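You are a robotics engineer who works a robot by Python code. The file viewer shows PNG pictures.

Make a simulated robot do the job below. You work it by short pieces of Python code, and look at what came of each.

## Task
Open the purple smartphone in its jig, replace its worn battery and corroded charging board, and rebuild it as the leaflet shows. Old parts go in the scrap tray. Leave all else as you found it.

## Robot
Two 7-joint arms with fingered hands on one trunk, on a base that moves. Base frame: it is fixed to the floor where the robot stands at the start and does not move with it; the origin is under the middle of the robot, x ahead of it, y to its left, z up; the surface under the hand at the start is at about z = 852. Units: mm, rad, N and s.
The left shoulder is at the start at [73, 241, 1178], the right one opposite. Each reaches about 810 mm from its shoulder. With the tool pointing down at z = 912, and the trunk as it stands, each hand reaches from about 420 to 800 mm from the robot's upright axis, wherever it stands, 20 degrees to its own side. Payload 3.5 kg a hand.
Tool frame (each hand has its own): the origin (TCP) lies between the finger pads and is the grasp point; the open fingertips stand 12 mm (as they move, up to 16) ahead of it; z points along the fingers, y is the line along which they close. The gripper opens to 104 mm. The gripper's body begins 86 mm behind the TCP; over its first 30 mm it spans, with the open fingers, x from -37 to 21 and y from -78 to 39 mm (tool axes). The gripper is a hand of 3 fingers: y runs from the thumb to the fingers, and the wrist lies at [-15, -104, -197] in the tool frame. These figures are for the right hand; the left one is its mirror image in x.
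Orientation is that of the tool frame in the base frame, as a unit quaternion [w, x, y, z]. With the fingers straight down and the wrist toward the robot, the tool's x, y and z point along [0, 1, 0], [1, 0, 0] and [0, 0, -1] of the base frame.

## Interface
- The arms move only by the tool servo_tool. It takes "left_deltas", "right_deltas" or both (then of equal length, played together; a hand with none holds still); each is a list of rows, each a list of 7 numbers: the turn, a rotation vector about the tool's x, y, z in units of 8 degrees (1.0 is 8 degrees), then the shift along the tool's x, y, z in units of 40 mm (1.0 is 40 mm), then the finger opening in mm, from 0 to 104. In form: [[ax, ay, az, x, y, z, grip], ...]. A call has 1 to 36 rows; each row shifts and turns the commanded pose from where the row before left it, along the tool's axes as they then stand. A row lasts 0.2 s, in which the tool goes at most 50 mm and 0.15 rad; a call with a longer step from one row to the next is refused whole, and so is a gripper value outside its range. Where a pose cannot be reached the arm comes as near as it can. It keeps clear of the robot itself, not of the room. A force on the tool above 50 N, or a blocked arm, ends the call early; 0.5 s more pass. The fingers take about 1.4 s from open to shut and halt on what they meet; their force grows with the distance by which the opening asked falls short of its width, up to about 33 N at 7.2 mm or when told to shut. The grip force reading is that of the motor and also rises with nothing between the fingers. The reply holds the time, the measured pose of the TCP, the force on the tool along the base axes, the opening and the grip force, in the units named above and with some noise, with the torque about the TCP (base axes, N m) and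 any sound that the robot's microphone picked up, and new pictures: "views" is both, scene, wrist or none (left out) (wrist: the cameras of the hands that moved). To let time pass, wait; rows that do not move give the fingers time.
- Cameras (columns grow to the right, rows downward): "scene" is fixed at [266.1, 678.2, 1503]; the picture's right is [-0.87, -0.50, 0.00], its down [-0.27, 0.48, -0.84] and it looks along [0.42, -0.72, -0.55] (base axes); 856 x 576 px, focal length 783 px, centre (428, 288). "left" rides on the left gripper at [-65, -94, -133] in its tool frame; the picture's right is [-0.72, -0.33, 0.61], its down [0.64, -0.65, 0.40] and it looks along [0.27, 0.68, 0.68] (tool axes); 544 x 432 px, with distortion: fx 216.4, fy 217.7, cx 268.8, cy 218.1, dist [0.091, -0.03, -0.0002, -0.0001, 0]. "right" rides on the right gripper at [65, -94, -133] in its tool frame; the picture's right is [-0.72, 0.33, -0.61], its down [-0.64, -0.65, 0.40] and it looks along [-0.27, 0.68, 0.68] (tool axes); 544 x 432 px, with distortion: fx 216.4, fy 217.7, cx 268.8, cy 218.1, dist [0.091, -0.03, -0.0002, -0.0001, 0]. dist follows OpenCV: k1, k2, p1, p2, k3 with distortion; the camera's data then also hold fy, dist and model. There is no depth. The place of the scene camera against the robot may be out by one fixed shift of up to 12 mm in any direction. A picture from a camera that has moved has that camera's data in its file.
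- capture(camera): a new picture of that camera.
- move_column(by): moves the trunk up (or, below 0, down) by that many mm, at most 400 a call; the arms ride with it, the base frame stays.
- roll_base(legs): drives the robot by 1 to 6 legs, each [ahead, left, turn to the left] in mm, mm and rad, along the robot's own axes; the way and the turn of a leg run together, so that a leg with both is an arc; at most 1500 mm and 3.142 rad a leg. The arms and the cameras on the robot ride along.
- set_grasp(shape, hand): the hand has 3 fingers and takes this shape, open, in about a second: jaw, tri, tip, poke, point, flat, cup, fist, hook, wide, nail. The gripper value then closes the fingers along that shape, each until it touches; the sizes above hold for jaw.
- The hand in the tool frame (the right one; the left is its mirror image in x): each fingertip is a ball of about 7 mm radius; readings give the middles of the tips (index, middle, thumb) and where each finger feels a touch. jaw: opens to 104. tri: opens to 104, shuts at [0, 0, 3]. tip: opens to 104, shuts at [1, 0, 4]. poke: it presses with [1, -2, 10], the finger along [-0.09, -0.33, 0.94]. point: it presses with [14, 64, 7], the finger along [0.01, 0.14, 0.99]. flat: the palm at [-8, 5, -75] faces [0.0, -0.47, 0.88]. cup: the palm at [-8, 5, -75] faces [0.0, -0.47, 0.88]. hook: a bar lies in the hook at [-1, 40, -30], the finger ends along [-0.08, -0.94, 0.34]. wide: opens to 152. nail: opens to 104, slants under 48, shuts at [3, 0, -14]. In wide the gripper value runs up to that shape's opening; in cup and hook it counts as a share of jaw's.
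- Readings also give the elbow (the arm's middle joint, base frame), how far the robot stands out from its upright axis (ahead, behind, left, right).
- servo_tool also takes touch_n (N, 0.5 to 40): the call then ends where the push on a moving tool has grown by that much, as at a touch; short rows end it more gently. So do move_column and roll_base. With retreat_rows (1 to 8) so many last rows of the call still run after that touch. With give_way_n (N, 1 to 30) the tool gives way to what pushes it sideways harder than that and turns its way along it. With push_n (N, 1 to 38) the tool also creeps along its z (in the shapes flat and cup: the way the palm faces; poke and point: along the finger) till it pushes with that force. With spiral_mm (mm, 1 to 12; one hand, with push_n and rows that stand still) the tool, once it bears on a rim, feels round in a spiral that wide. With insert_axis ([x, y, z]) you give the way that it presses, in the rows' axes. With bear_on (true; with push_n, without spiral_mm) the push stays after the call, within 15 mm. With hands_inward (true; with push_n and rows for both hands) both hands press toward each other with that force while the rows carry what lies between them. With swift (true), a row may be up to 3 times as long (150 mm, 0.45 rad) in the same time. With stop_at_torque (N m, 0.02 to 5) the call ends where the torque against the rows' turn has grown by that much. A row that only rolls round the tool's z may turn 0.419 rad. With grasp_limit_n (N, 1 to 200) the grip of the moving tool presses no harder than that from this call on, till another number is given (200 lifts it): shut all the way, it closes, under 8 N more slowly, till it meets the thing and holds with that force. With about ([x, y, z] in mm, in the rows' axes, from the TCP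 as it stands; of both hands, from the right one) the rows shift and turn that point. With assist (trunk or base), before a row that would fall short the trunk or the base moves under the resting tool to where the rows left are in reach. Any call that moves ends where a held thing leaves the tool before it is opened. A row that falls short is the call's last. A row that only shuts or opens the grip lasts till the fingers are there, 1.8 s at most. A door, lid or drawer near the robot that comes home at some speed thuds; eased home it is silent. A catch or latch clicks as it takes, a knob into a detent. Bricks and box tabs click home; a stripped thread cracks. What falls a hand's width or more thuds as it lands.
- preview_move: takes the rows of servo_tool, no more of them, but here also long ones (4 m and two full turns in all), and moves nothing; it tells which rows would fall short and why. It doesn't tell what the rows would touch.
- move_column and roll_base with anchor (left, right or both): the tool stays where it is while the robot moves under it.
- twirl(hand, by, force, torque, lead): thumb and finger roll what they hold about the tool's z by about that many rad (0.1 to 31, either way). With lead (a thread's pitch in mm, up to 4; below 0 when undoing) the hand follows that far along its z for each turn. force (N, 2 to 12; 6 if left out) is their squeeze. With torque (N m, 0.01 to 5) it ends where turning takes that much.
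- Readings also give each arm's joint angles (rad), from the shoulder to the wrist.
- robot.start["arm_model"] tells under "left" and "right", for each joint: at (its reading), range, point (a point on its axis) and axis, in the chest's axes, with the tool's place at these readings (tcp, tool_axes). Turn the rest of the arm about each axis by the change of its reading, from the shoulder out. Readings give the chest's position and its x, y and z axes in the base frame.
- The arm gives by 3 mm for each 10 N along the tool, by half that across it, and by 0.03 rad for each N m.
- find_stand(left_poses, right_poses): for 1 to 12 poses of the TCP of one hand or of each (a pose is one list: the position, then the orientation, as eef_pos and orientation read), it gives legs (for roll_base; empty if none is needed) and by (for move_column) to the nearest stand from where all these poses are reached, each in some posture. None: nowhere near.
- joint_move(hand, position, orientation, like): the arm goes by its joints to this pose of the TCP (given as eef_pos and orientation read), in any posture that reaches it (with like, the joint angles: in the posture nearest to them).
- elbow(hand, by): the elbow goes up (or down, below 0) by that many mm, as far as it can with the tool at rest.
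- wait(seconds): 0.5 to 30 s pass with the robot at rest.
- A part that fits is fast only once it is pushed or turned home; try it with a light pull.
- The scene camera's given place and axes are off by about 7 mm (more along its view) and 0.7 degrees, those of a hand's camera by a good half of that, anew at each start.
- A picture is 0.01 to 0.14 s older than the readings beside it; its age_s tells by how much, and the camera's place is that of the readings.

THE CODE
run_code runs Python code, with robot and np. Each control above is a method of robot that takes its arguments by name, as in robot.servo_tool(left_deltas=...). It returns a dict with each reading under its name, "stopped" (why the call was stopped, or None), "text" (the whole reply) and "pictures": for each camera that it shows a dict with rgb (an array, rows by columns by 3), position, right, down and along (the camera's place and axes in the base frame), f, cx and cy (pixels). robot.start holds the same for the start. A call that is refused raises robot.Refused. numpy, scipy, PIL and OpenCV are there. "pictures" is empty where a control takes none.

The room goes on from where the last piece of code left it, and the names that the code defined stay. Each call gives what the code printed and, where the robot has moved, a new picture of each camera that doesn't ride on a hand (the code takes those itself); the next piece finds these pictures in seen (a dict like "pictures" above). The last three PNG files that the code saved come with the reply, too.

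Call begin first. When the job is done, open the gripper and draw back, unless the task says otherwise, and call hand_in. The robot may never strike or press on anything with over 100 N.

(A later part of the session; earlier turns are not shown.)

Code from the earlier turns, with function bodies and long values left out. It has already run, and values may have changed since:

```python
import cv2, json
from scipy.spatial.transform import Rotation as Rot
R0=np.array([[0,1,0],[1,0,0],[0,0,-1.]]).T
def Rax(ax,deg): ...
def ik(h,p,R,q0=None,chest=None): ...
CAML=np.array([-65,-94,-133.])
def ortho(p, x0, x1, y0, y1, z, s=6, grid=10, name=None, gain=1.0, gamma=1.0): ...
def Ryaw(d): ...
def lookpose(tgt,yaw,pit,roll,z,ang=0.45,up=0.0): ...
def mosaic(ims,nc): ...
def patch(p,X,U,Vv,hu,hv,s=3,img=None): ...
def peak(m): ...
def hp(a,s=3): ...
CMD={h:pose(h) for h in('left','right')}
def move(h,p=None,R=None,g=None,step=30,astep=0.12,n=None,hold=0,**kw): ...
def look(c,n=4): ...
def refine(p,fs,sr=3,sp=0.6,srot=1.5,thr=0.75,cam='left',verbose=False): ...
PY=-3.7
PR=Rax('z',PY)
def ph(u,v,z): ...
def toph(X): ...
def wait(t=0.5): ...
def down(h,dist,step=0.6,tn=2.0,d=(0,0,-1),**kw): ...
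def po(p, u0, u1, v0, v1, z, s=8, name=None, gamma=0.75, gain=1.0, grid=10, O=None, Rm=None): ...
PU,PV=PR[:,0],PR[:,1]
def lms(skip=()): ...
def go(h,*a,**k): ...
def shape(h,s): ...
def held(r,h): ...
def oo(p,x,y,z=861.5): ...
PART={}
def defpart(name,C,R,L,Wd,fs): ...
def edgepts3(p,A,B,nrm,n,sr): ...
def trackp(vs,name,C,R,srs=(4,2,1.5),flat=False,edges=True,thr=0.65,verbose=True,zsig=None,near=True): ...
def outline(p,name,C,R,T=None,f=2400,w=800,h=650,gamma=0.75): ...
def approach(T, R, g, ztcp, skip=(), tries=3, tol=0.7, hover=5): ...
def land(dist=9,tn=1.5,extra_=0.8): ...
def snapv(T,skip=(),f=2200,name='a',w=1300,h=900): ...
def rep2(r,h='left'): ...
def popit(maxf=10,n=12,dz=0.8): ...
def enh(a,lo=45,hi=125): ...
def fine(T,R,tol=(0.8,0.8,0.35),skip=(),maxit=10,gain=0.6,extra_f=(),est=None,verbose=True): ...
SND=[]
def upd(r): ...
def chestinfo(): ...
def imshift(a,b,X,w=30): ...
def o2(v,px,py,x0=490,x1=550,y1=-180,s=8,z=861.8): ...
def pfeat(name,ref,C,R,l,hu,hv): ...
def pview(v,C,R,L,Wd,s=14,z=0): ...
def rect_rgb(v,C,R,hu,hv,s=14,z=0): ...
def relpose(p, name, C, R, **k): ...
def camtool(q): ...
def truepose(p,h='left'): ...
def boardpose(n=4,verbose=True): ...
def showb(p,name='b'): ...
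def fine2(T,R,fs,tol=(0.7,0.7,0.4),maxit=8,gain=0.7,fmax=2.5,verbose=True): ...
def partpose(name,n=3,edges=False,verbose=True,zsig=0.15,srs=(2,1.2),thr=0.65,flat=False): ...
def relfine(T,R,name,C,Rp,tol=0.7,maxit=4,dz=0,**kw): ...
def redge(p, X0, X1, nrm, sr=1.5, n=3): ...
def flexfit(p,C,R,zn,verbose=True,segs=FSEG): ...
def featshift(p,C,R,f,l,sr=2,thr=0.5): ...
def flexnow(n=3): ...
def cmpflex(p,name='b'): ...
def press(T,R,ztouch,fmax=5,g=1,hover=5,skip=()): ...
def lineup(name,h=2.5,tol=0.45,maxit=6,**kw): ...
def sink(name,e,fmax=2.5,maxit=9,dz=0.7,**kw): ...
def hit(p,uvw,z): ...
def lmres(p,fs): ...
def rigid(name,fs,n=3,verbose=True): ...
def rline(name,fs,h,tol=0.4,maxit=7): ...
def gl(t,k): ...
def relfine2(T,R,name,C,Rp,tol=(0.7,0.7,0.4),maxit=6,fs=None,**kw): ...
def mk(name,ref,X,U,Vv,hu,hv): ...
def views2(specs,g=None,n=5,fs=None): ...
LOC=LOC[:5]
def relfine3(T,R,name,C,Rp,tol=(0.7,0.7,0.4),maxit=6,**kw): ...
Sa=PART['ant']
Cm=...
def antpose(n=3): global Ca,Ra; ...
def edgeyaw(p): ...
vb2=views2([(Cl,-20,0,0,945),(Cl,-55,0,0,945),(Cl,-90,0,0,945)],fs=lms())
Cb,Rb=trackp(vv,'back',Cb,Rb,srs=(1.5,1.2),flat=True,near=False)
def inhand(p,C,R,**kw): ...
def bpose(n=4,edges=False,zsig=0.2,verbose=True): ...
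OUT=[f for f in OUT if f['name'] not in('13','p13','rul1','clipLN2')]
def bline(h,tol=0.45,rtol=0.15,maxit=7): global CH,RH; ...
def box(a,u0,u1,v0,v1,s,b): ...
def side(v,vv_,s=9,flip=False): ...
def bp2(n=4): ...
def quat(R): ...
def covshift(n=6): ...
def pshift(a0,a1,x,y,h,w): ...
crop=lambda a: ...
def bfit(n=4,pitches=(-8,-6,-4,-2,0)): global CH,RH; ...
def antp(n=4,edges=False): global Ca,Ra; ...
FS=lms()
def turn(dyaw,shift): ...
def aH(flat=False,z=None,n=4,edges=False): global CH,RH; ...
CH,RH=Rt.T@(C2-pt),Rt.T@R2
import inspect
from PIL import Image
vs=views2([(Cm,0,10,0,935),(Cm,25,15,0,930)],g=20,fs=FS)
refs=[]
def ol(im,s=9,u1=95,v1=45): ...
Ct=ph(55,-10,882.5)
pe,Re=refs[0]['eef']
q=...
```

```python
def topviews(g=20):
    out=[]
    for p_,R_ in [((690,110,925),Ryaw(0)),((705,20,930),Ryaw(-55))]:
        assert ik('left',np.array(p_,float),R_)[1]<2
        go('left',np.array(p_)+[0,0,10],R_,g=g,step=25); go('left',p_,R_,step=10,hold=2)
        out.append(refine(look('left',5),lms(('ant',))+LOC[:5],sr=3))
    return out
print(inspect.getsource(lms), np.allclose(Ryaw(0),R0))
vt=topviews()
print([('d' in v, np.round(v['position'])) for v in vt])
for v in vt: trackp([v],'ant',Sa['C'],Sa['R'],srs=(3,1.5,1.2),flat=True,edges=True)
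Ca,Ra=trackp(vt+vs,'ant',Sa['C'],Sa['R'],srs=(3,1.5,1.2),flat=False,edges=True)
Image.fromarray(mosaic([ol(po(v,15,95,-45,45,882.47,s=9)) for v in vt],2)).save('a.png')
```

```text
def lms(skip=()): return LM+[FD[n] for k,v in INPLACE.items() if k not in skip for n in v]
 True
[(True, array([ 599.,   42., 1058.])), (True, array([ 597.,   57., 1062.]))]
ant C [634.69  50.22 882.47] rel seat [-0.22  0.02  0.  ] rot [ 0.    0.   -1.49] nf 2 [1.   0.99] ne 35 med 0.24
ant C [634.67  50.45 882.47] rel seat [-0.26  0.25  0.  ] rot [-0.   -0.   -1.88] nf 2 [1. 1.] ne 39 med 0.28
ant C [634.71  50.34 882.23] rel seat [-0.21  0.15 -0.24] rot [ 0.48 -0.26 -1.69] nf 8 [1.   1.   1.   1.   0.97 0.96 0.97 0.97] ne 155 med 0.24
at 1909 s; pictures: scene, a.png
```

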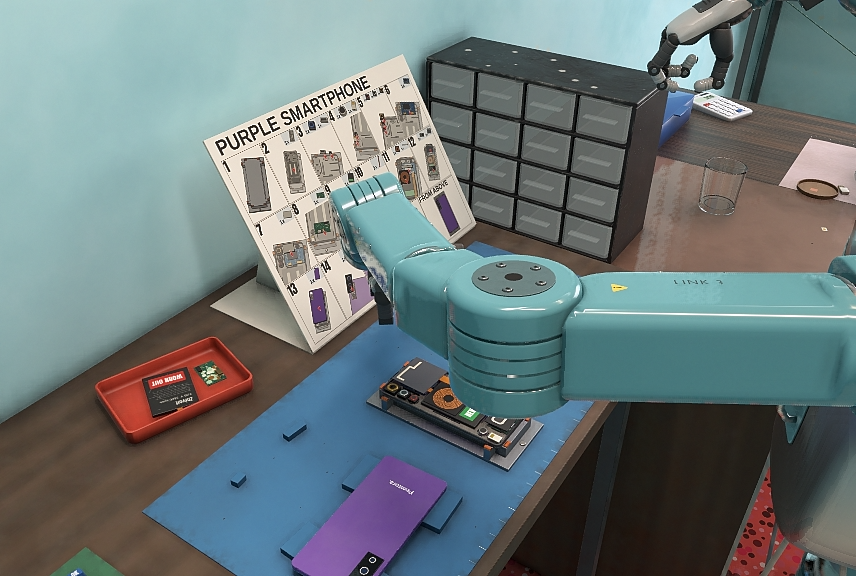

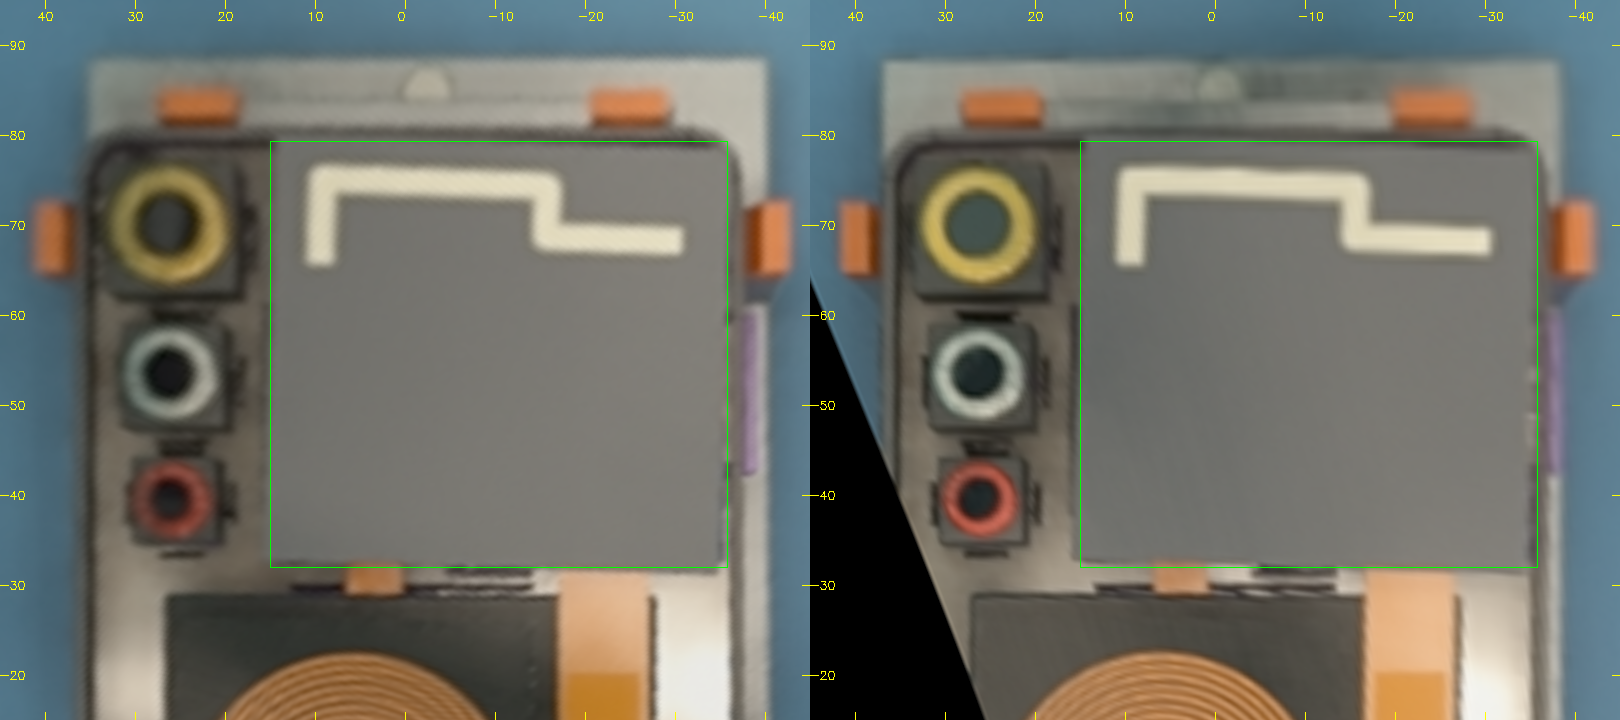

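```python
Rn_=PR@RH.T; Rn_=Rax('z',-1.7)@Rn_ if False else Rn_
print(Rot.from_matrix(Ryaw(PY).T@Rn_).as_euler('xyz',degrees=True), toph(Rn_[:,1]*100+ph(0,0,0)))
Tn=ph(54.8,-29.5,873.6)
go('left',[640,60,940],Rn_,g=46,step=25,hold=1)
go('left',Tn+[0,0,15],Rn_,g=46,step=15,hold=2)
go('left',Tn+[0,0,5],Rn_,step=4,hold=2)
p=fine2(Tn+[0,0,5],Rn_,FS,tol=(0.7,0.4,0.5),maxit=5)
Ca,Ra=Sa['C']+PR@[-0.22,0.15,0],Rax('z',-1.7)@Sa['R']
print([ (np.round(l,1),f['hu'],f['hv']) for f,l,U,Vv in PART['antH']['fs']])
for nm in ('ant','antH'):
    for ed in (False,True): trackp([p],nm,Ca,Ra,srs=(2.5,1.2),flat=True,edges=ed)
Image.fromarray(cv2.resize(p['rgb'][150:370,170:390].astype(np.uint8),None,fx=5,fy=5,interpolation=cv2.INTER_CUBIC)).save('a.png')
```

```text
[0.7  6.46 1.73] [99.95 -2.88 -1.21]
  e(tool) [-1.57 -0.63  0.87] lm [ 0.14 -0.15 -0.22]
  e(tool) [ 0.27 -0.27 -0.81] lm 
  e(tool) [ 0.35 -0.26 -0.74] lm 
  e(tool) [-0.3   0.35  0.61] lm 
  e(tool) [-0.31  0.36  0.53] lm 
  e(tool) [ 0.43 -0.25  0.47] lm 
[(array([11.5, 21. ,  0. ]), 4.5, 3.5), (array([16., -4.,  0.]), 5.5, 5), (array([ 13.5, -17. ,   0. ]), 3.5, 5.5)]
ant C [634.49  50.35 882.47] rel seat [-0.43  0.14 -0.  ] rot [ 0.    0.   -2.05] nf 1 [0.97] ne 0 med 0.0
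ant C [634.14  49.84 882.47] rel seat [-0.75 -0.39  0.  ] rot [-0.   -0.   -0.36] nf 1 [0.97] ne 21 med 0.29
antH C [633.86  49.7  882.47] rel seat [-1.02 -0.55 -0.  ] rot [-0.   -0.    0.65] nf 3 [0.76 0.99 0.97] ne 0 med 0.61
antH C [633.93  49.79 882.47] rel seat [-0.95 -0.45  0.  ] rot [-0.   -0.    0.47] nf 3 [0.76 0.99 0.97] ne 19 med 0.6
at 1917 s; pictures: scene, a.png
```

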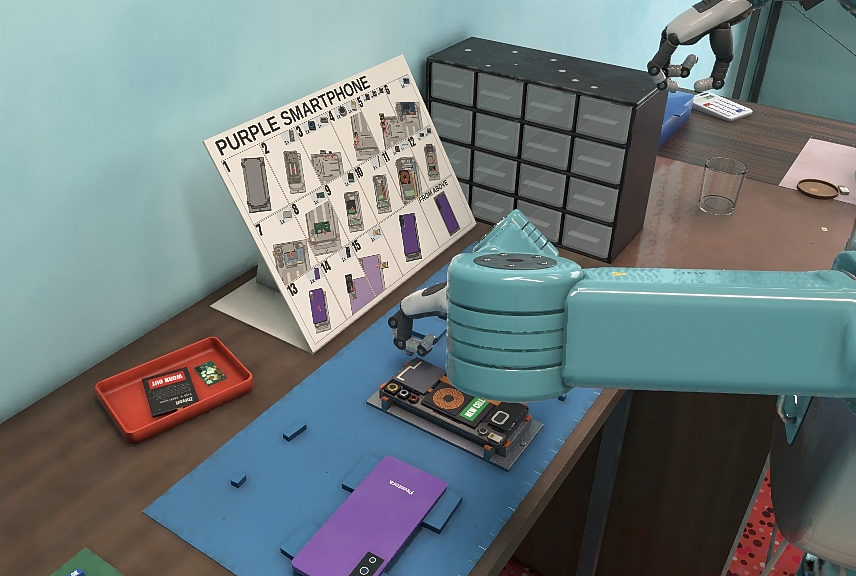

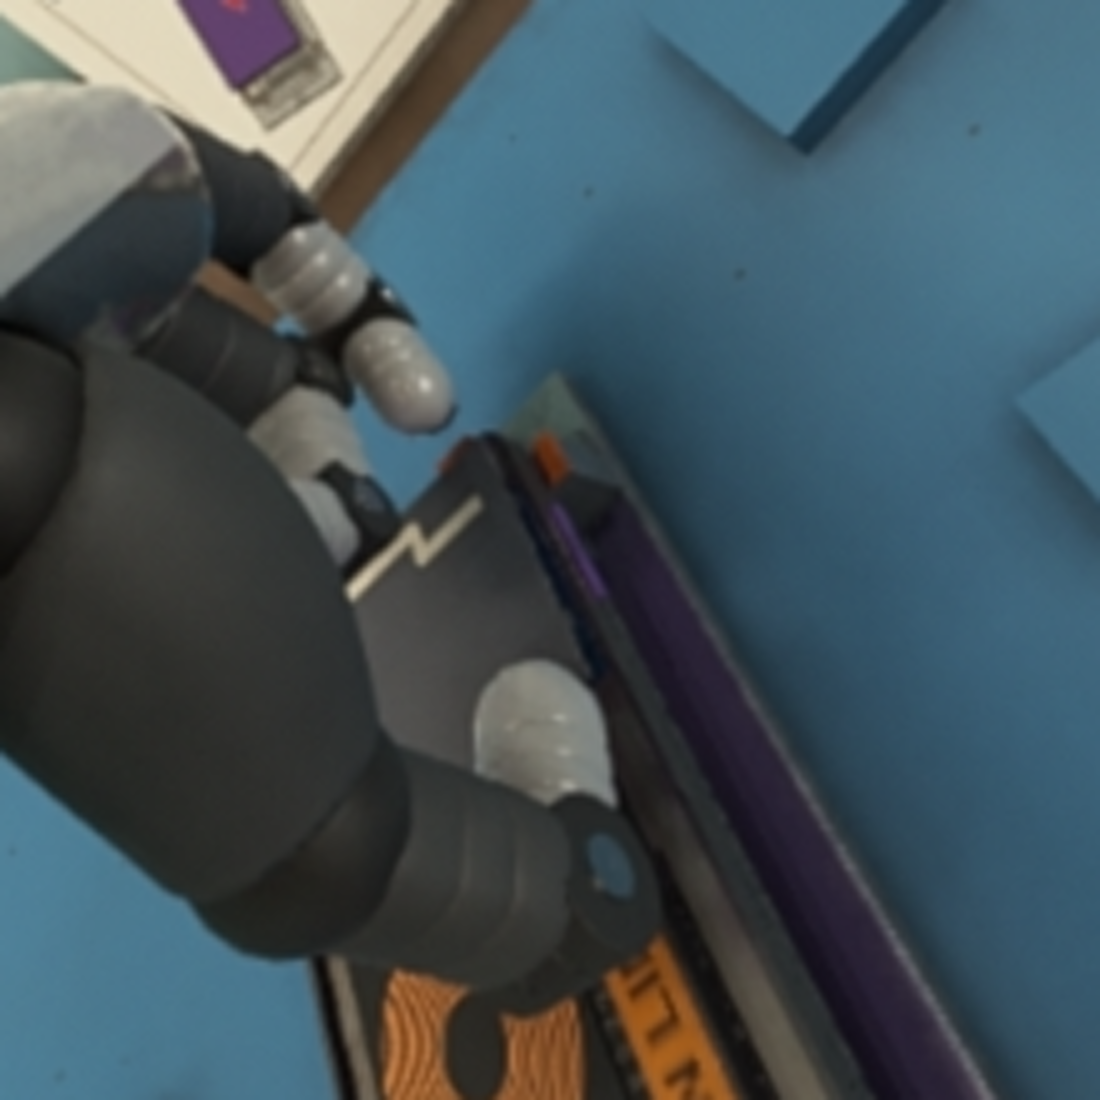

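```python
def fo(n=4):
    p=refine(look('left',n),FS,sr=3); f,l,U,Vv=PART['ant']['fs'][1]
    Tm,_=patch(f['refp'],f['X'],f['U'],f['V'],f['hu']+6,f['hv']+6,3);Tm=hp(Tm)[18:-18,18:-18]
    X=Sa['C']+Sa['R']@l
    I,_=patch(p,X,Sa['R']@U,Sa['R']@Vv,f['hu']+3,f['hv']+3,3);pk=peak(cv2.matchTemplate(hp(I),Tm,cv2.TM_CCOEFF_NORMED))
    o=None if not pk else PR.T@(Sa['R']@U*(pk[0]/3-3)+Sa['R']@Vv*(pk[1]/3-3))
    pt=toph(truepose(p)[0])
    print('   tcp',pt,'mark',None if o is None else o[:2],None if not pk else round(pk[2],2),'lm' if 'd' in p else '--'); return pt,o
pt,o0=fo()
for k in range(7):
    dz=max(-1.2,873.7-pt[2]); du=np.clip(54.8-pt[0],-0.4,0.4)*0.6
    if pt[2]<873.95: break
    r=move('left',CMD['left'][0]+PR@[du,0,dz*0.8],hold=2,blend=0); rep2(r); pt,o=fo(3)
    if r['stopped'] or np.linalg.norm(r['left_mean force'])>1.2: break
```

```text
tcp [ 55.04 -29.99 879.01] mark [-0.76 -0.41] 0.95 lm
t 1917.3 [ 54.55 -29.94 876.5 ] F [-0.1 -0.5  0. ] gap 44.9 gf 0.1 [] []
   tcp [ 55.01 -30.1  876.9 ] mark [-0.95 -0.6 ] 0.84 lm
t 1918.0 [ 54.55 -29.94 876.7 ] F [0.2 0.2 0.4] gap 44.9 gf 0.0 [] []
   tcp [ 55.03 -30.16 877.05] mark [-0.97 -0.58] 0.87 lm
t 1918.7 [ 55.18 -30.4  875.9 ] F [0.4 0.2 0.2] gap 44.9 gf 0.1 [] []
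   tcp [ 55.12 -29.82 875.36] mark [-1.18 -0.57] 0.73 lm
t 1919.4 [ 54.95 -29.92 874.3 ] F [-0.4 -0.2 -0.2] gap 44.9 gf 0.1 [] []
   tcp [ 55.06 -30.   874.21] mark [-0.73 -0.14] 0.68 lm
t 1920.1 [ 54.85 -29.92 874.3 ] F [0.  0.3 0.5] gap 44.9 gf 0.1 [] []
   tcp [ 55.03 -30.03 874.21] mark [-0.74 -0.11] 0.68 lm
t 1920.8 [ 54.02 -28.07 873.8 ] F [-0.2 -0.1 -0. ] gap 44.9 gf 0.1 [] []
   tcp [ 54.5  -29.13 873.24] mark [-0.83 -0.21] 0.69 lm
at 1921 s; pictures: scene
```

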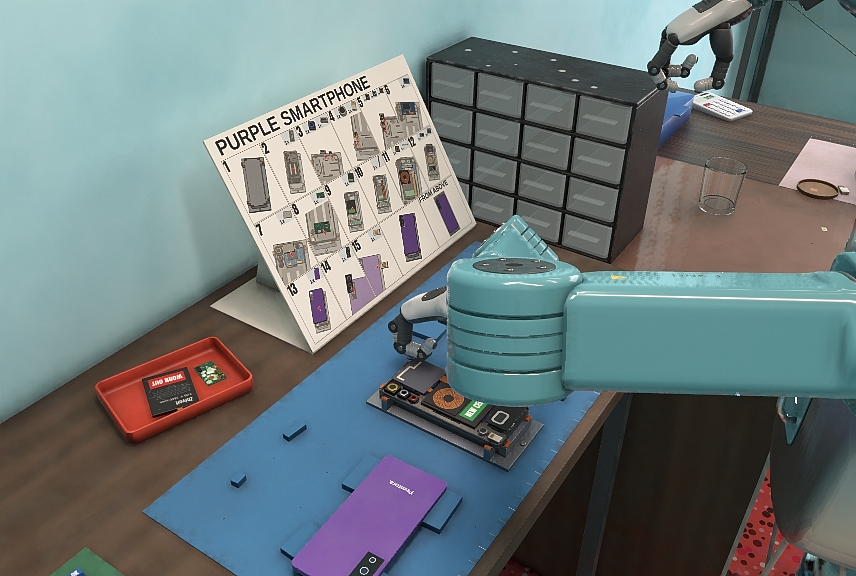

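```python
pbase=refine(look('left',8),FS,sr=3)
Xm=ph(68.0,-28.0,882.47)
Tm0,_=patch(pbase,Xm,PU,PV,3.5+6,5+6,3); Tm0=hp(Tm0)[18:-18,18:-18]
def fo2(n=4):
    p=refine(look('left',n),FS,sr=3)
    I,_=patch(p,Xm,PU,PV,3.5+3,5+3,3);pk=peak(cv2.matchTemplate(hp(I),Tm0,cv2.TM_CCOEFF_NORMED))
    o=None if not pk else np.array([pk[0]/3-3,pk[1]/3-3]); pt=toph(truepose(p)[0])
    print('   tcp',pt,'end of mark',o,None if not pk else round(pk[2],2),'lm' if 'd' in p else '--'); return pt,o
pt,o=fo2()
for k in range(12):
    r=move('left',CMD['left'][0]+PR@[0.35,0,np.clip(873.5-pt[2],-0.3,0.3)*0.4],hold=2,blend=0); rep2(r); pt,o=fo2(3)
    if r['stopped'] or np.linalg.norm(r['left_mean force'])>1.5 or o is None or o[0]>0.75: break
```

```text
tcp [ 54.5  -29.13 873.24] end of mark [-0.01  0.03] 1.0 lm
t 1921.5 [ 54.12 -28.07 873.8 ] F [-0.  0.  0.] gap 44.9 gf 0.1 [] []
   tcp [ 54.51 -29.11 873.25] end of mark [0.01 0.01] 1.0 lm
t 1922.2 [ 54.12 -28.07 873.8 ] F [-0.3  0.3  0.2] gap 44.9 gf 0.1 [] []
   tcp [ 54.5  -29.15 873.25] end of mark [-0.    0.02] 1.0 lm
t 1922.9 [ 55.12 -27.9  872.3 ] F [ 0.  -0.2  0. ] gap 44.9 gf 0.0 [] []
   tcp [ 55.36 -28.72 873.29] end of mark [-0.05 -0.21] 1.0 lm
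t 1923.6 [ 56.78 -28.8  874.4 ] F [ 0.3 -0.3 -0.5] gap 44.9 gf 0.0 [] []
   tcp [ 56.22 -29.65 874.21] end of mark [-0.12 -0.06] 0.99 lm
t 1924.3 [ 56.88 -28.79 874.4 ] F [-0.1 -0.1 -0.3] gap 44.9 gf 0.1 [] []
   tcp [ 56.25 -29.69 874.24] end of mark [-0.17 -0.02] 0.99 lm
t 1925.0 [ 58.43 -29.59 875.1 ] F [-0.   0.3 -0. ] gap 44.9 gf 0.0 [] []
   tcp [ 57.53 -30.23 874.51] end of mark [ 1.23 -0.03] 0.99 lm
at 1925 s; pictures: scene
```

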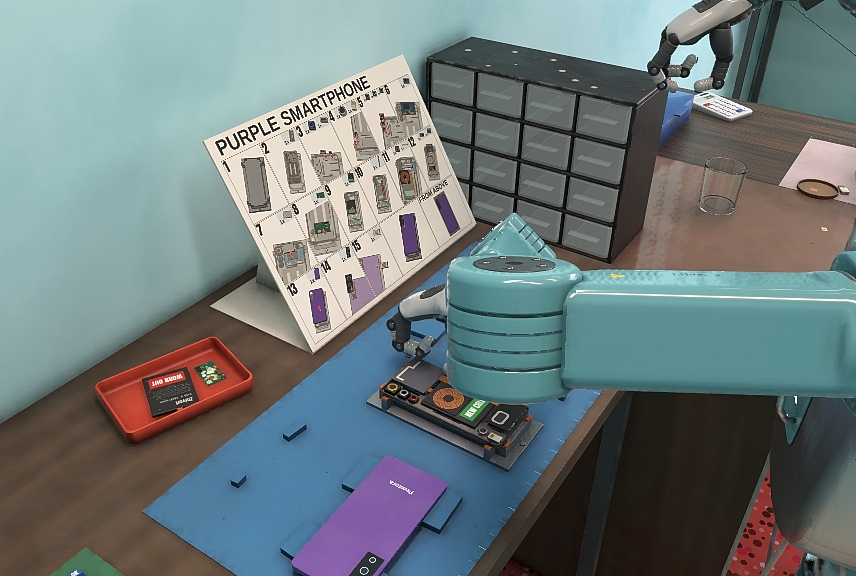

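```python
r=move('left',CMD['left'][0]+PR@[-2.2,0,0],step=1.1,hold=2,blend=0); rep2(r); fo2()
r=move('left',CMD['left'][0]+[0,0,8],step=2,hold=1,blend=0); rep2(r)
go('left',CMD['left'][0]+[0,0,45],step=15)
vt=topviews(g=20)
for v in vt: trackp([v],'ant',Sa['C'],Sa['R'],srs=(3,1.5,1.2),flat=True,edges=True)
Ca,Ra=trackp(vt,'ant',Sa['C'],Sa['R'],srs=(3,1.5,1.2),flat=True,edges=True)
Image.fromarray(mosaic([ol(po(v,15,95,-45,45,882.47,s=9)) for v in vt],2)).save('a.png')
```

```text
t 1926.1 [ 53.96 -28.68 874.5 ] F [ 0.1 -0.4  0. ] gap 44.9 gf 0.1 [] []
   tcp [ 54.49 -29.27 874.14] end of mark [1.12 0.25] 0.99 lm
t 1927.2 [ 55.33 -28.19 881.6 ] F [ 0.1  0.1 -0.9] gap 44.9 gf 0.1 [] []
ant C [635.92  50.17 882.47] rel seat [1.01 0.05 0.  ] rot [ 0.   -0.   -0.52] nf 2 [0.99 0.99] ne 40 med 0.52
ant C [635.76  50.33 882.47] rel seat [0.84 0.2  0.  ] rot [-0.   -0.   -0.41] nf 2 [1.   0.99] ne 37 med 0.4
ant C [635.71  50.28 882.47] rel seat [0.79 0.15 0.  ] rot [ 0.   -0.   -0.29] nf 4 [0.99 1.   1.   0.99] ne 79 med 0.4
at 1934 s; pictures: scene, a.png
```

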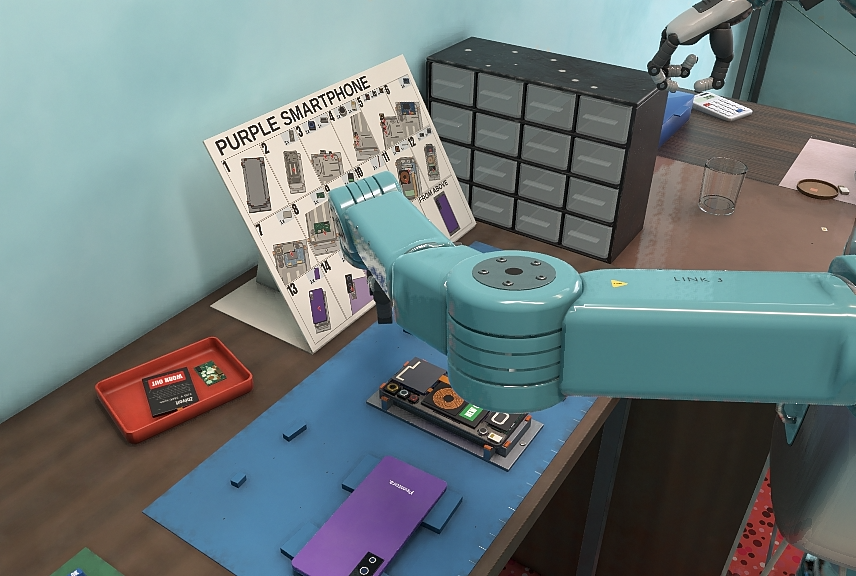

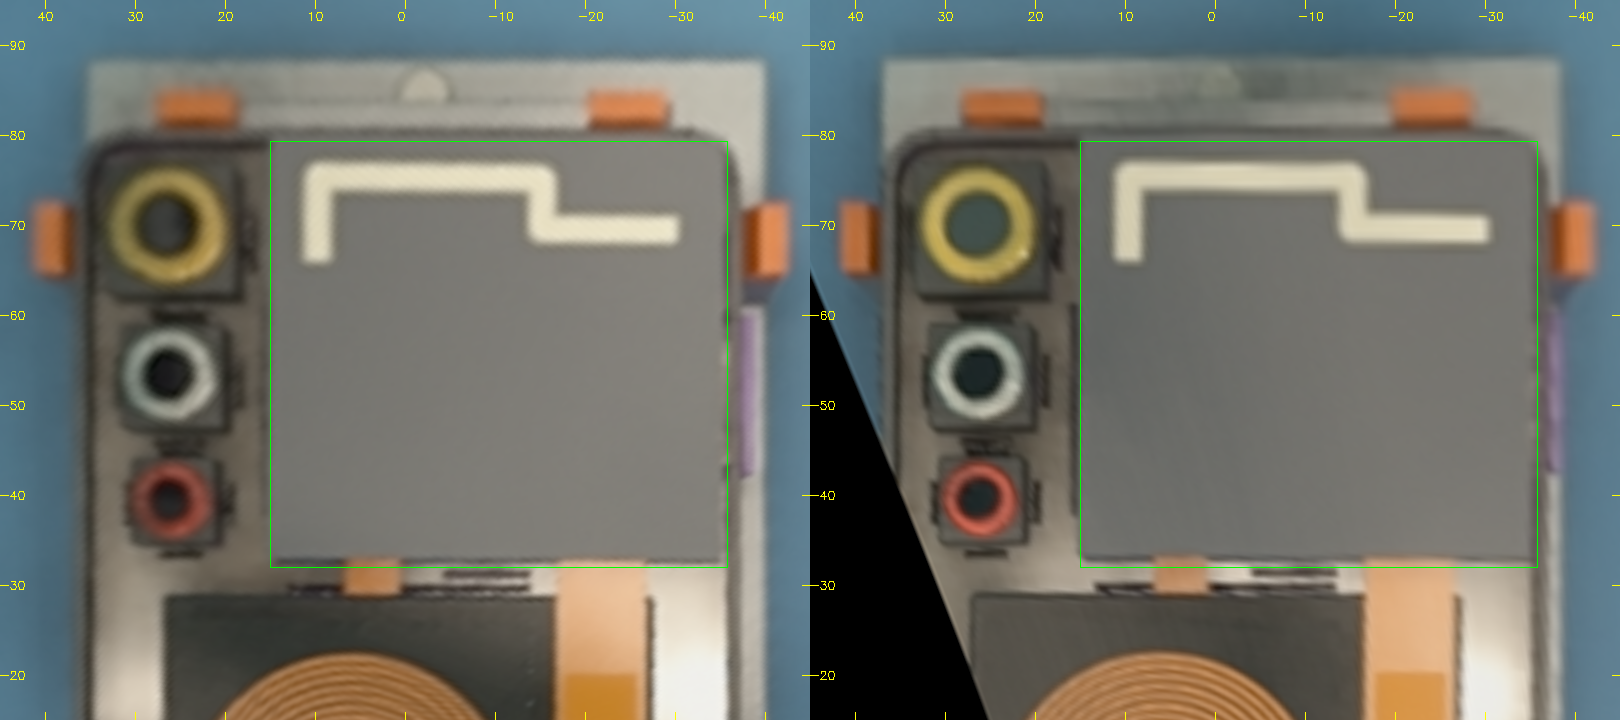

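```python
Tp=ph(56,-10.5,875)
n0=len(SND)
go('left',Tp+[0,0,45],Rn_,g=20,step=20,hold=1); go('left',Tp+[0,0,15],step=15,hold=1); go('left',Tp+[0,0,6],step=4,hold=2)
p=fine2(Tp+[0,0,6],Rn_,FS,tol=(1,1,1.2),maxit=3,verbose=True)
r=down('left',9,step=0.6,tn=1.2,blend=0); rep2(r)
r=wait(0.5); rep2(r)
for k in range(6):
    if len(SND)>n0 or r['left_mean force'][2]>4.5: break
    r=move('left',CMD['left'][0]+[0,0,-0.5],hold=2,blend=0); rep2(r)
print(SND[n0:])
```

```text
e(tool) [ 0.46  0.2  -0.82] lm [-0.01  0.47  0.23]
STOPPED: stopped in row 12 (left hand): the force on the tool changed by as much as was asked; the commanded pose now lies on the row's line, as far along as the tool got
t 1940.5 [ 57.11 -10.64 875.  ] F [0.2 0.4 0.4] gap 21.0 gf 0.1 [('idx', [-6.2, 14.1, -6.8])] []
t 1941.0 [ 56.75 -11.26 875.9 ] F [-0.1 -0.2  1. ] gap 20.1 gf 0.1 [('idx', [-5.6, 13.6, -6.3])] []
   >> 1941.7 heard: snap
t 1941.7 [ 56.93 -10.95 875.2 ] F [ 0.8 -0.8  2.8] gap 21.2 gf 0.1 [('idx', [-5.8, 13.7, -6.9])] ['heard: snap']
[(1941.7, 'heard: snap')]
at 1942 s; pictures: scene
```

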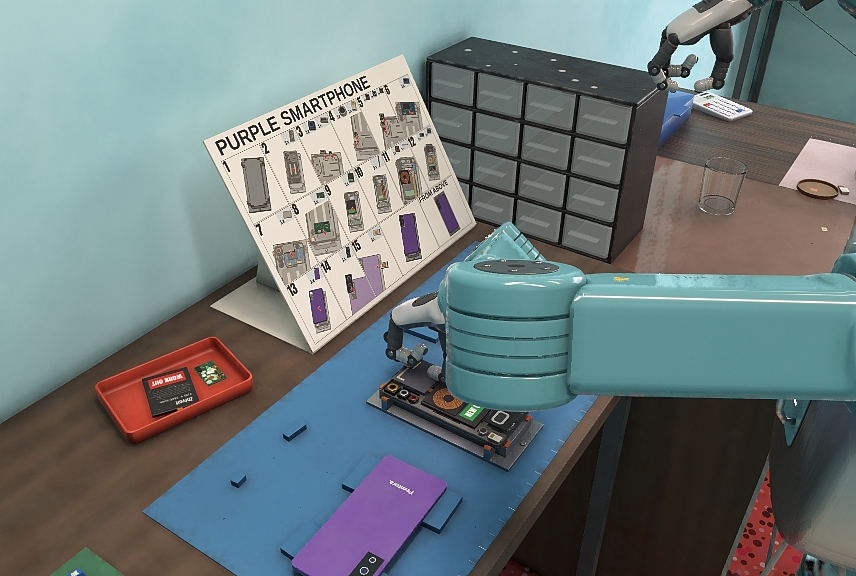

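```python
r=move('left',CMD['left'][0]+[0,0,6],step=1.5,hold=2,blend=0); rep2(r)
go('left',CMD['left'][0]+[0,0,45],step=15); r=wait(2)
vt=topviews(g=20)
for v in vt: trackp([v],'ant',Sa['C'],Sa['R'],srs=(3,1.5,1.2),flat=True,edges=True)
vs=views2([(Cm,0,-10,0,950),(ph(-40,0,881),0,0,0,935),(Cm,25,15,0,930)],g=20,fs=lms(('ant',))+LOC[:5])
Ca,Ra=trackp(vt+vs,'ant',Sa['C'],Sa['R'],srs=(3,1.5,1.2),flat=False,edges=True)
print(list(PART.keys()))
for nm in ('spk','coil','flex','nbat','brk'):
    if nm in PART: trackp(vt+vs,nm,PART[nm]['C'],PART[nm]['R'],srs=(2,1.2),flat=True,edges=False)
Image.fromarray(mosaic([ol(po(v,-95,95,-45,45,882.0,s=6),s=6) for v in [vt[0],vs[0],vs[1]]],3)).save('a.png')
print(SND[-3:])
```

```text
t 1943.0 [ 55.46 -10.04 879.7 ] F [-0.2  0.3  0.2] gap 19.9 gf 0.1 [] []
ant C [635.03  50.02 882.47] rel seat [ 0.13 -0.16  0.  ] rot [ 0.   -0.   -0.34] nf 2 [1. 1.] ne 33 med 0.3
ant C [634.98  50.13 882.47] rel seat [ 0.07 -0.05  0.  ] rot [-0.   -0.   -0.66] nf 2 [1.   0.99] ne 30 med 0.22
ant C [635.05  50.15 882.08] rel seat [ 0.15 -0.03 -0.39] rot [ 0.29 -0.53 -0.5 ] nf 10 [1.   1.   1.   1.   0.99 0.98 0.96 0.95 0.96 0.96] ne 176 med 0.26
['ant', 'spk', 'brk', 'coil', 'flex', 'bat', 'old', 'batO', 'new', 'newH', 'nbat', 'flexH', 'back', 'backH', 'antH']
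spk C [515.19  58.6  882.33] rel seat [ 0.08  0.07 -0.  ] rot [-0.    0.   -0.11] nf 3 [0.98 0.98 0.98] ne 0 med 0.36
coil C [584.73  70.13 881.2 ] rel seat [0.04 0.06 0.  ] rot [0. 0. 0.] nf 3 [0.98 0.95 0.96] ne 0 med 0.17
flex C [565.84  43.18 880.7 ] rel seat [-0.04  0.02 -0.  ] rot [-0.    0.    0.11] nf 8 [0.97 0.94 0.94 0.93 0.94 0.94 0.97 0.95] ne 0 med 0.58
nbat C [571.74  64.82 880.1 ] rel seat [-0.22 -0.12 -0.  ] rot [-0.   -0.   -0.12] nf 9 [0.98 0.99 0.89 0.98 0.97 0.9  0.98 0.98 0.91] ne 0 med 0.25
not found
[(1719.1, 'heard: pop'), (1874.5, 'heard: pop'), (1941.7, 'heard: snap')]
at 1958 s; pictures: scene, a.png
```

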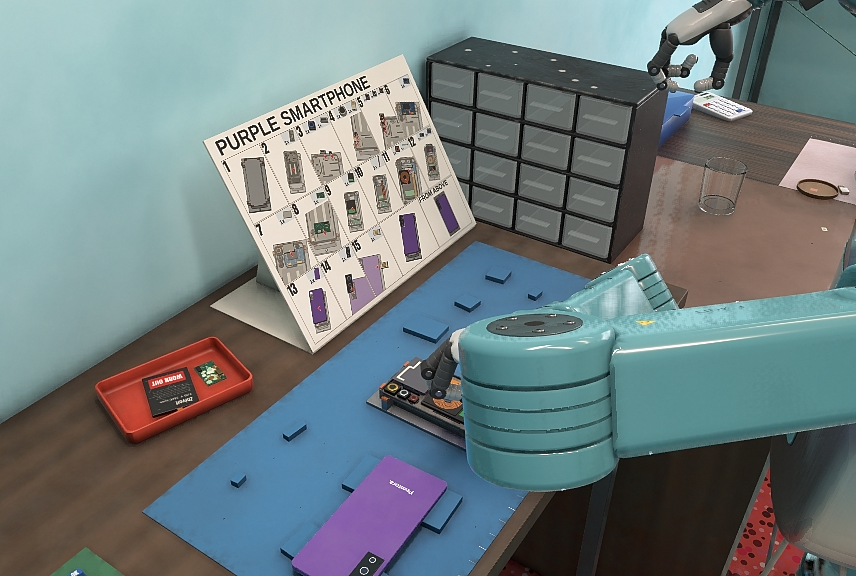

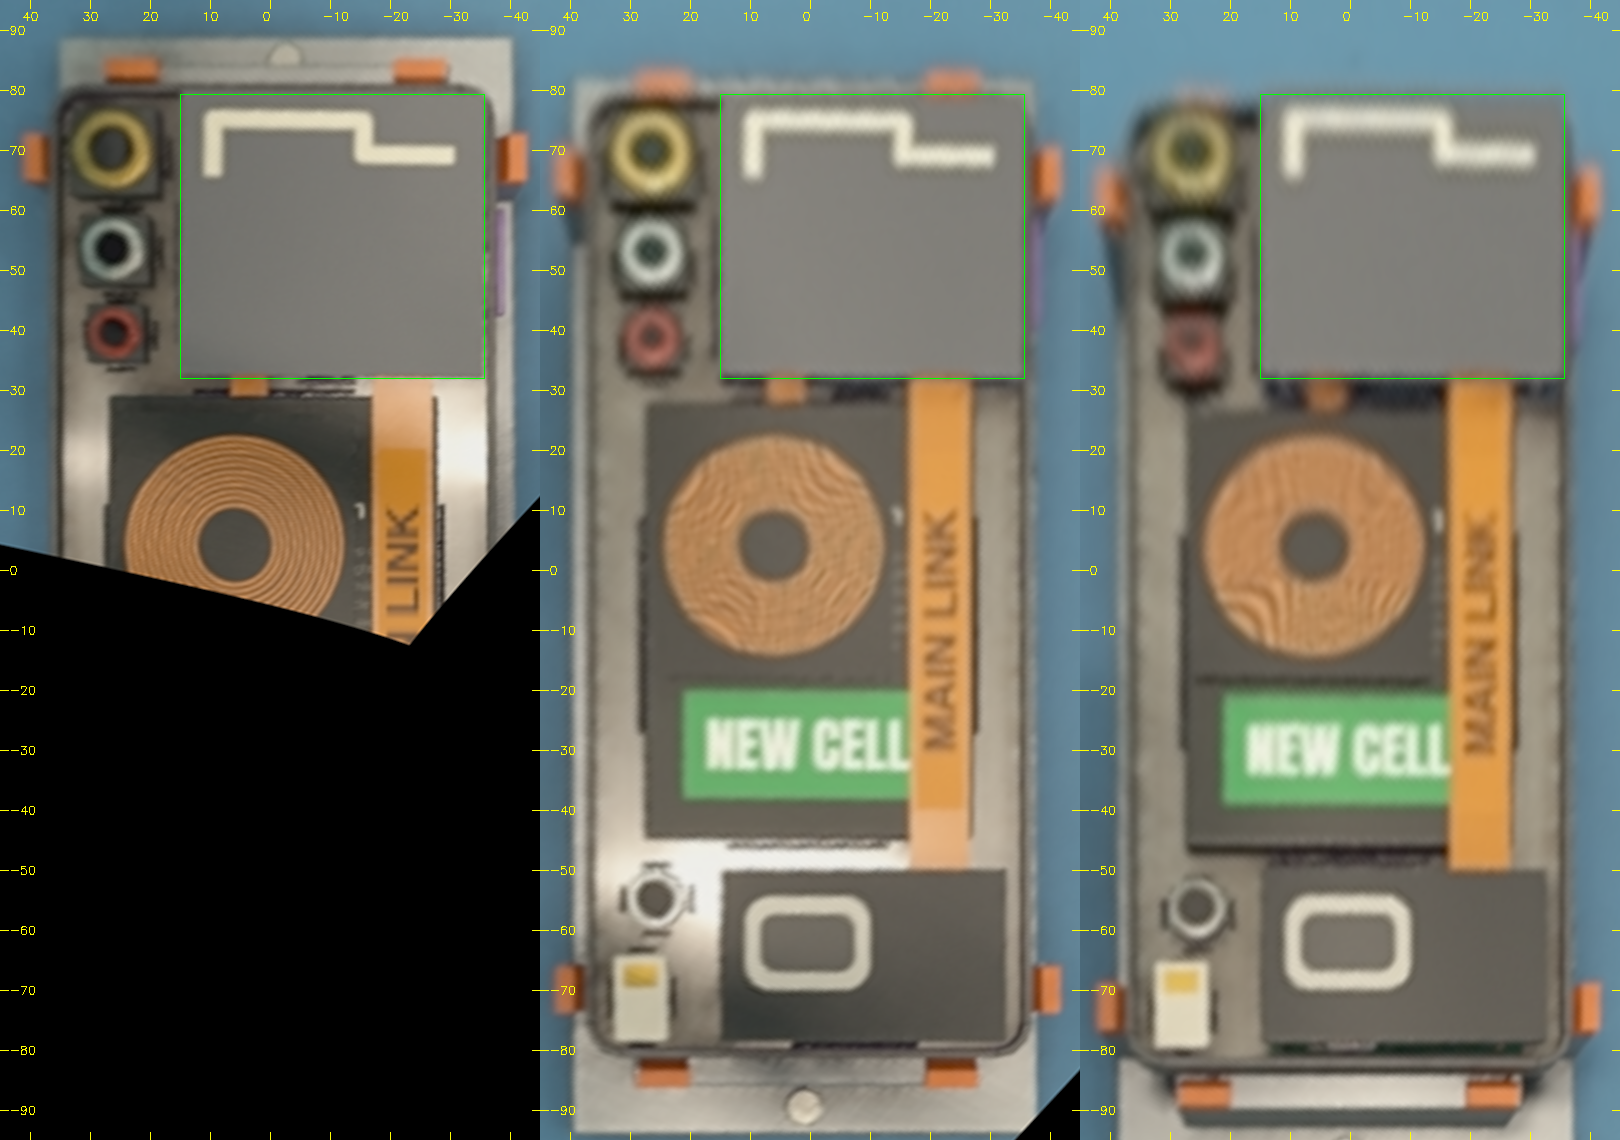

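```python
go('left',CMD['left'][0]+[0,0,30],step=15)
shape('left','jaw')
print(Cb,Rot.from_matrix(Rb).as_euler('xyz',degrees=True))
print([(np.round(q['eef'][0]).tolist(),Rot.from_matrix(q['eef'][1]@R0.T).as_euler('xyz',degrees=True).round(0).tolist(),'d' in q) for q in vb2])
go('left',[570,200,960],Ryaw(0),g=20,step=25)
vb3=[]
for q in vb2:
    p_,R_=q['eef']; go('left',p_+[0,0,10],R_,g=20,step=25); go('left',p_,R_,step=10,hold=2)
    vb3.append(refine(look('left',5),OUT,sr=3))
print(['d' in v for v in vb3])
Cb,Rb=trackp(vb3,'back',Cb,Rb,srs=(6,3,1.5),flat=True,edges=True)
for v in vb3: trackp([v],'back',Cb,Rb,srs=(3,1.5),flat=True,edges=True)
print(Cb,Rot.from_matrix(Rb).as_euler('xyz',degrees=True))
Image.fromarray(mosaic([ortho(v,500,640,150,360,866.4,s=4) for v in vb3],2)).save('a.png')
```

```text
[570.03 255.85 866.4 ] [-0.    0.   89.38]
[([577.0, 310.0, 945.0], [0.0, -0.0, -20.0], True), ([626.0, 288.0, 945.0], [-0.0, 0.0, -55.0], True), ([651.0, 244.0, 943.0], [-0.0, -0.0, -90.0], True)]
[False, True, True]
back C [568.95 254.   866.41] rel seat [-23.38 188.68 -17.19] rot [-0.    0.   92.46] nf 6 [0.99 0.99 0.98 0.98 0.99 0.99] ne 118 med 0.64
back C [570.43 253.77 866.41] rel seat [-21.88 188.55 -17.19] rot [-0.    0.   92.23] nf 2 [0.98 0.99] ne 42 med 0.45
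back C [568.84 254.28 866.41] rel seat [-23.51 188.95 -17.19] rot [-0.    0.   92.46] nf 2 [0.98 0.99] ne 45 med 0.34
back C [568.84 253.78 866.41] rel seat [-23.47 188.46 -17.19] rot [-0.    0.   92.44] nf 2 [0.98 0.99] ne 39 med 0.48
[568.95 254.   866.41] [-0.    0.   88.76]
at 1970 s; pictures: scene, a.png
```

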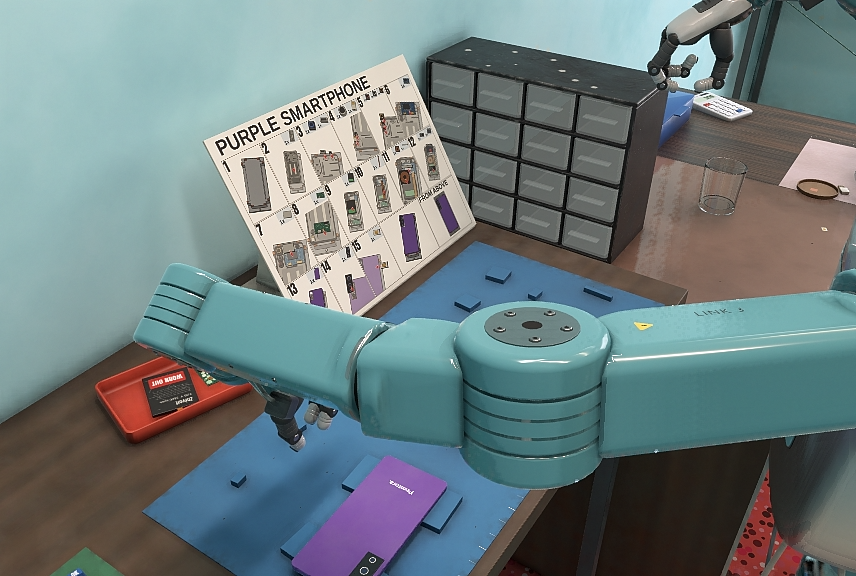

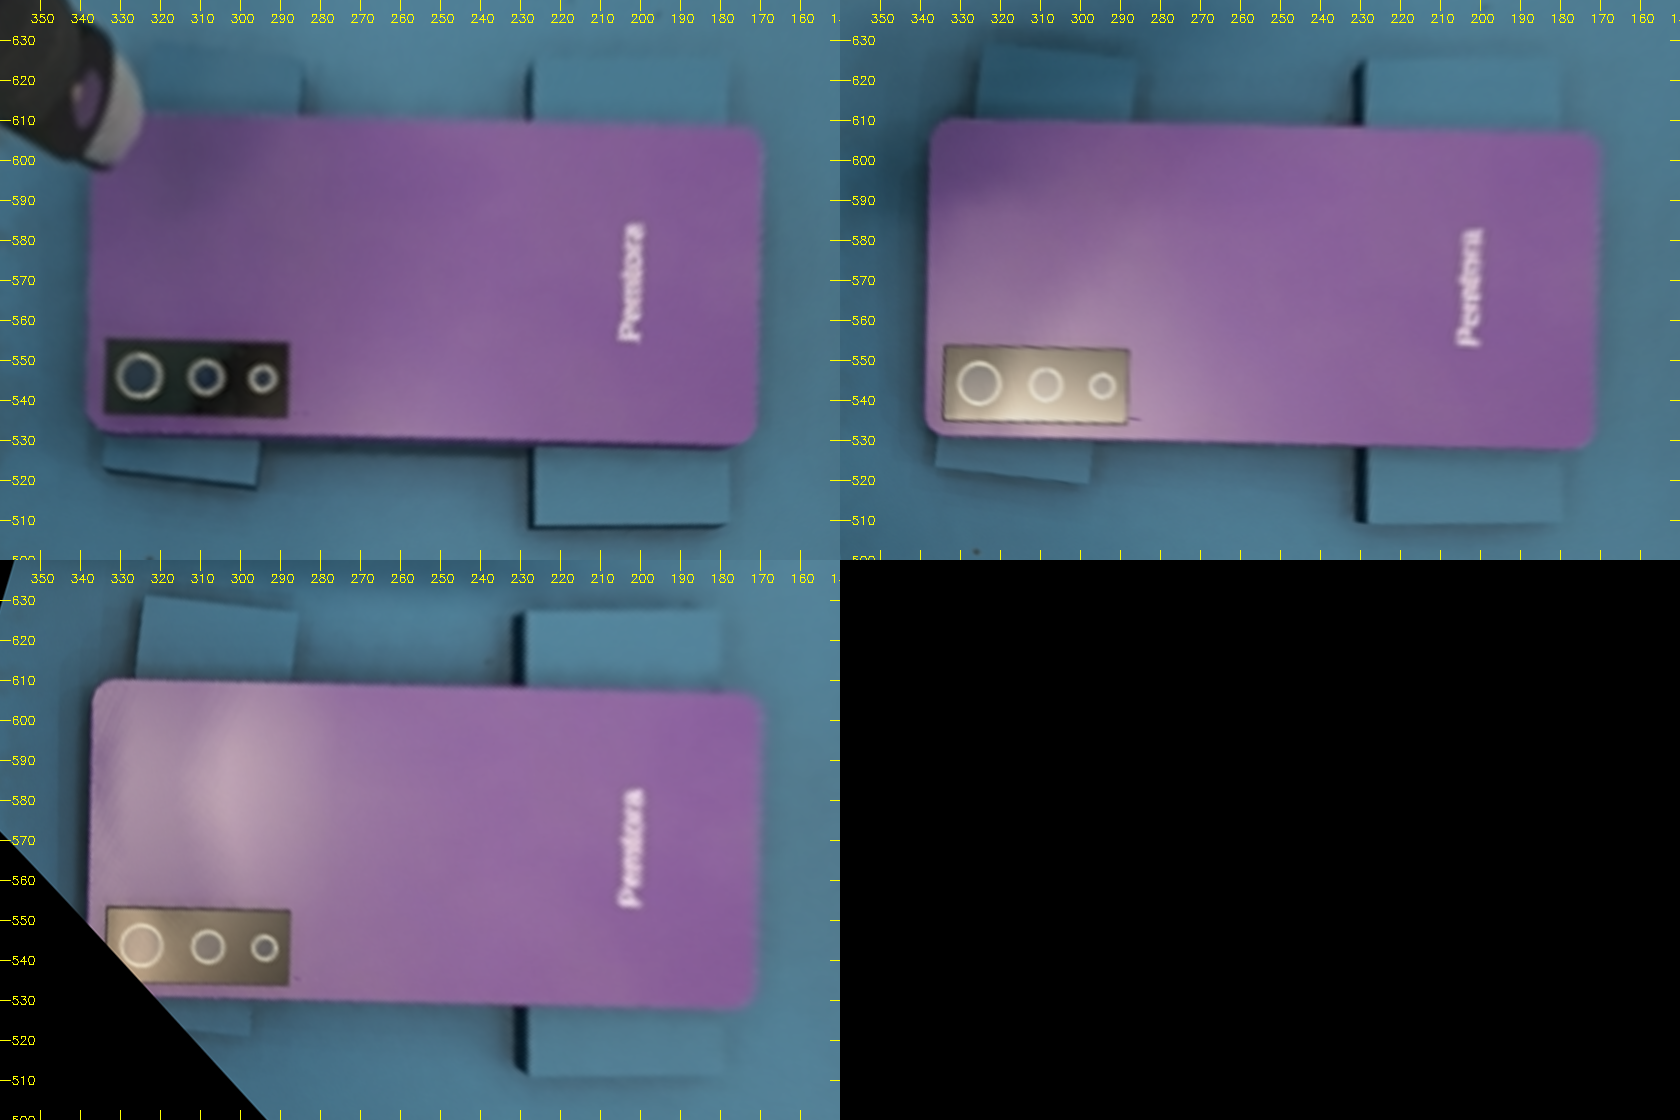

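```python
Rg=Rb@Ryaw(-90); Tg=Cb-Rg@np.array([-1,-0.3,0.6]); print(Tg,Rot.from_matrix(Rg@R0.T).as_euler('xyz',degrees=True))
go('left',CMD['left'][0]+[0,0,15],step=15)
go('left',Tg+[0,0,70],Rg,g=96,step=25,hold=2)
go('left',Tg+[0,0,22],Rg,step=12,hold=2)
p=fine2(Tg+[0,0,22],Rg,OUT,tol=(0.8,0.8,0.8),maxit=3)
C3,R3,pt,Rt=inhand(p,Cb,Rb)
r=down('left',20,step=2.5,tn=2,blend=0); rep2(r)
p=fine2(Tg,Rg,OUT,tol=(0.8,0.8,0.5),maxit=4)
C3,R3,pt,Rt=inhand(p,Cb,Rb)
Image.fromarray(cv2.resize(p['rgb'].astype(np.uint8),None,fx=2.5,fy=2.5,interpolation=cv2.INTER_CUBIC)).save('a.png')
```

```text
[569.27 254.99 867.01] [-0.   -0.   -1.24]
  e(tool) [ 0.64  1.54 -1.99] -- [-0.06 -0.26 -0.17]
  e(tool) [ 2.45 -1.5  -0.47] -- 
  e(tool) [-0.99  0.07  0.86] -- 
  e(tool) [-0.8   3.16 -0.63] -- 
  in hand [-1.68  1.86 22.96] [-0.34  0.58 -0.71] tcp [566.12 255.86 888.38]
t 1978.8 [-23.44 190.48 870.2 ] F [-0.   0.1  0.1] gap 96.2 gf 0.0 [] []
  e(tool) [0.07 1.18 2.1 ] -- [-0.1  -0.35 -0.27]
  e(tool) [-0.97 -0.86 -0.64] -- 
  e(tool) [-0.42 -0.4   0.92] -- 
  e(tool) [-0.42 -0.5   0.92] -- 
  e(tool) [0.69 1.12 0.9 ] -- 
  in hand [0.05 1.03 1.27] [-0.15  0.21 -0.54] tcp [568.13 254.33 867.9 ]
at 1982 s; pictures: scene, a.png
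```

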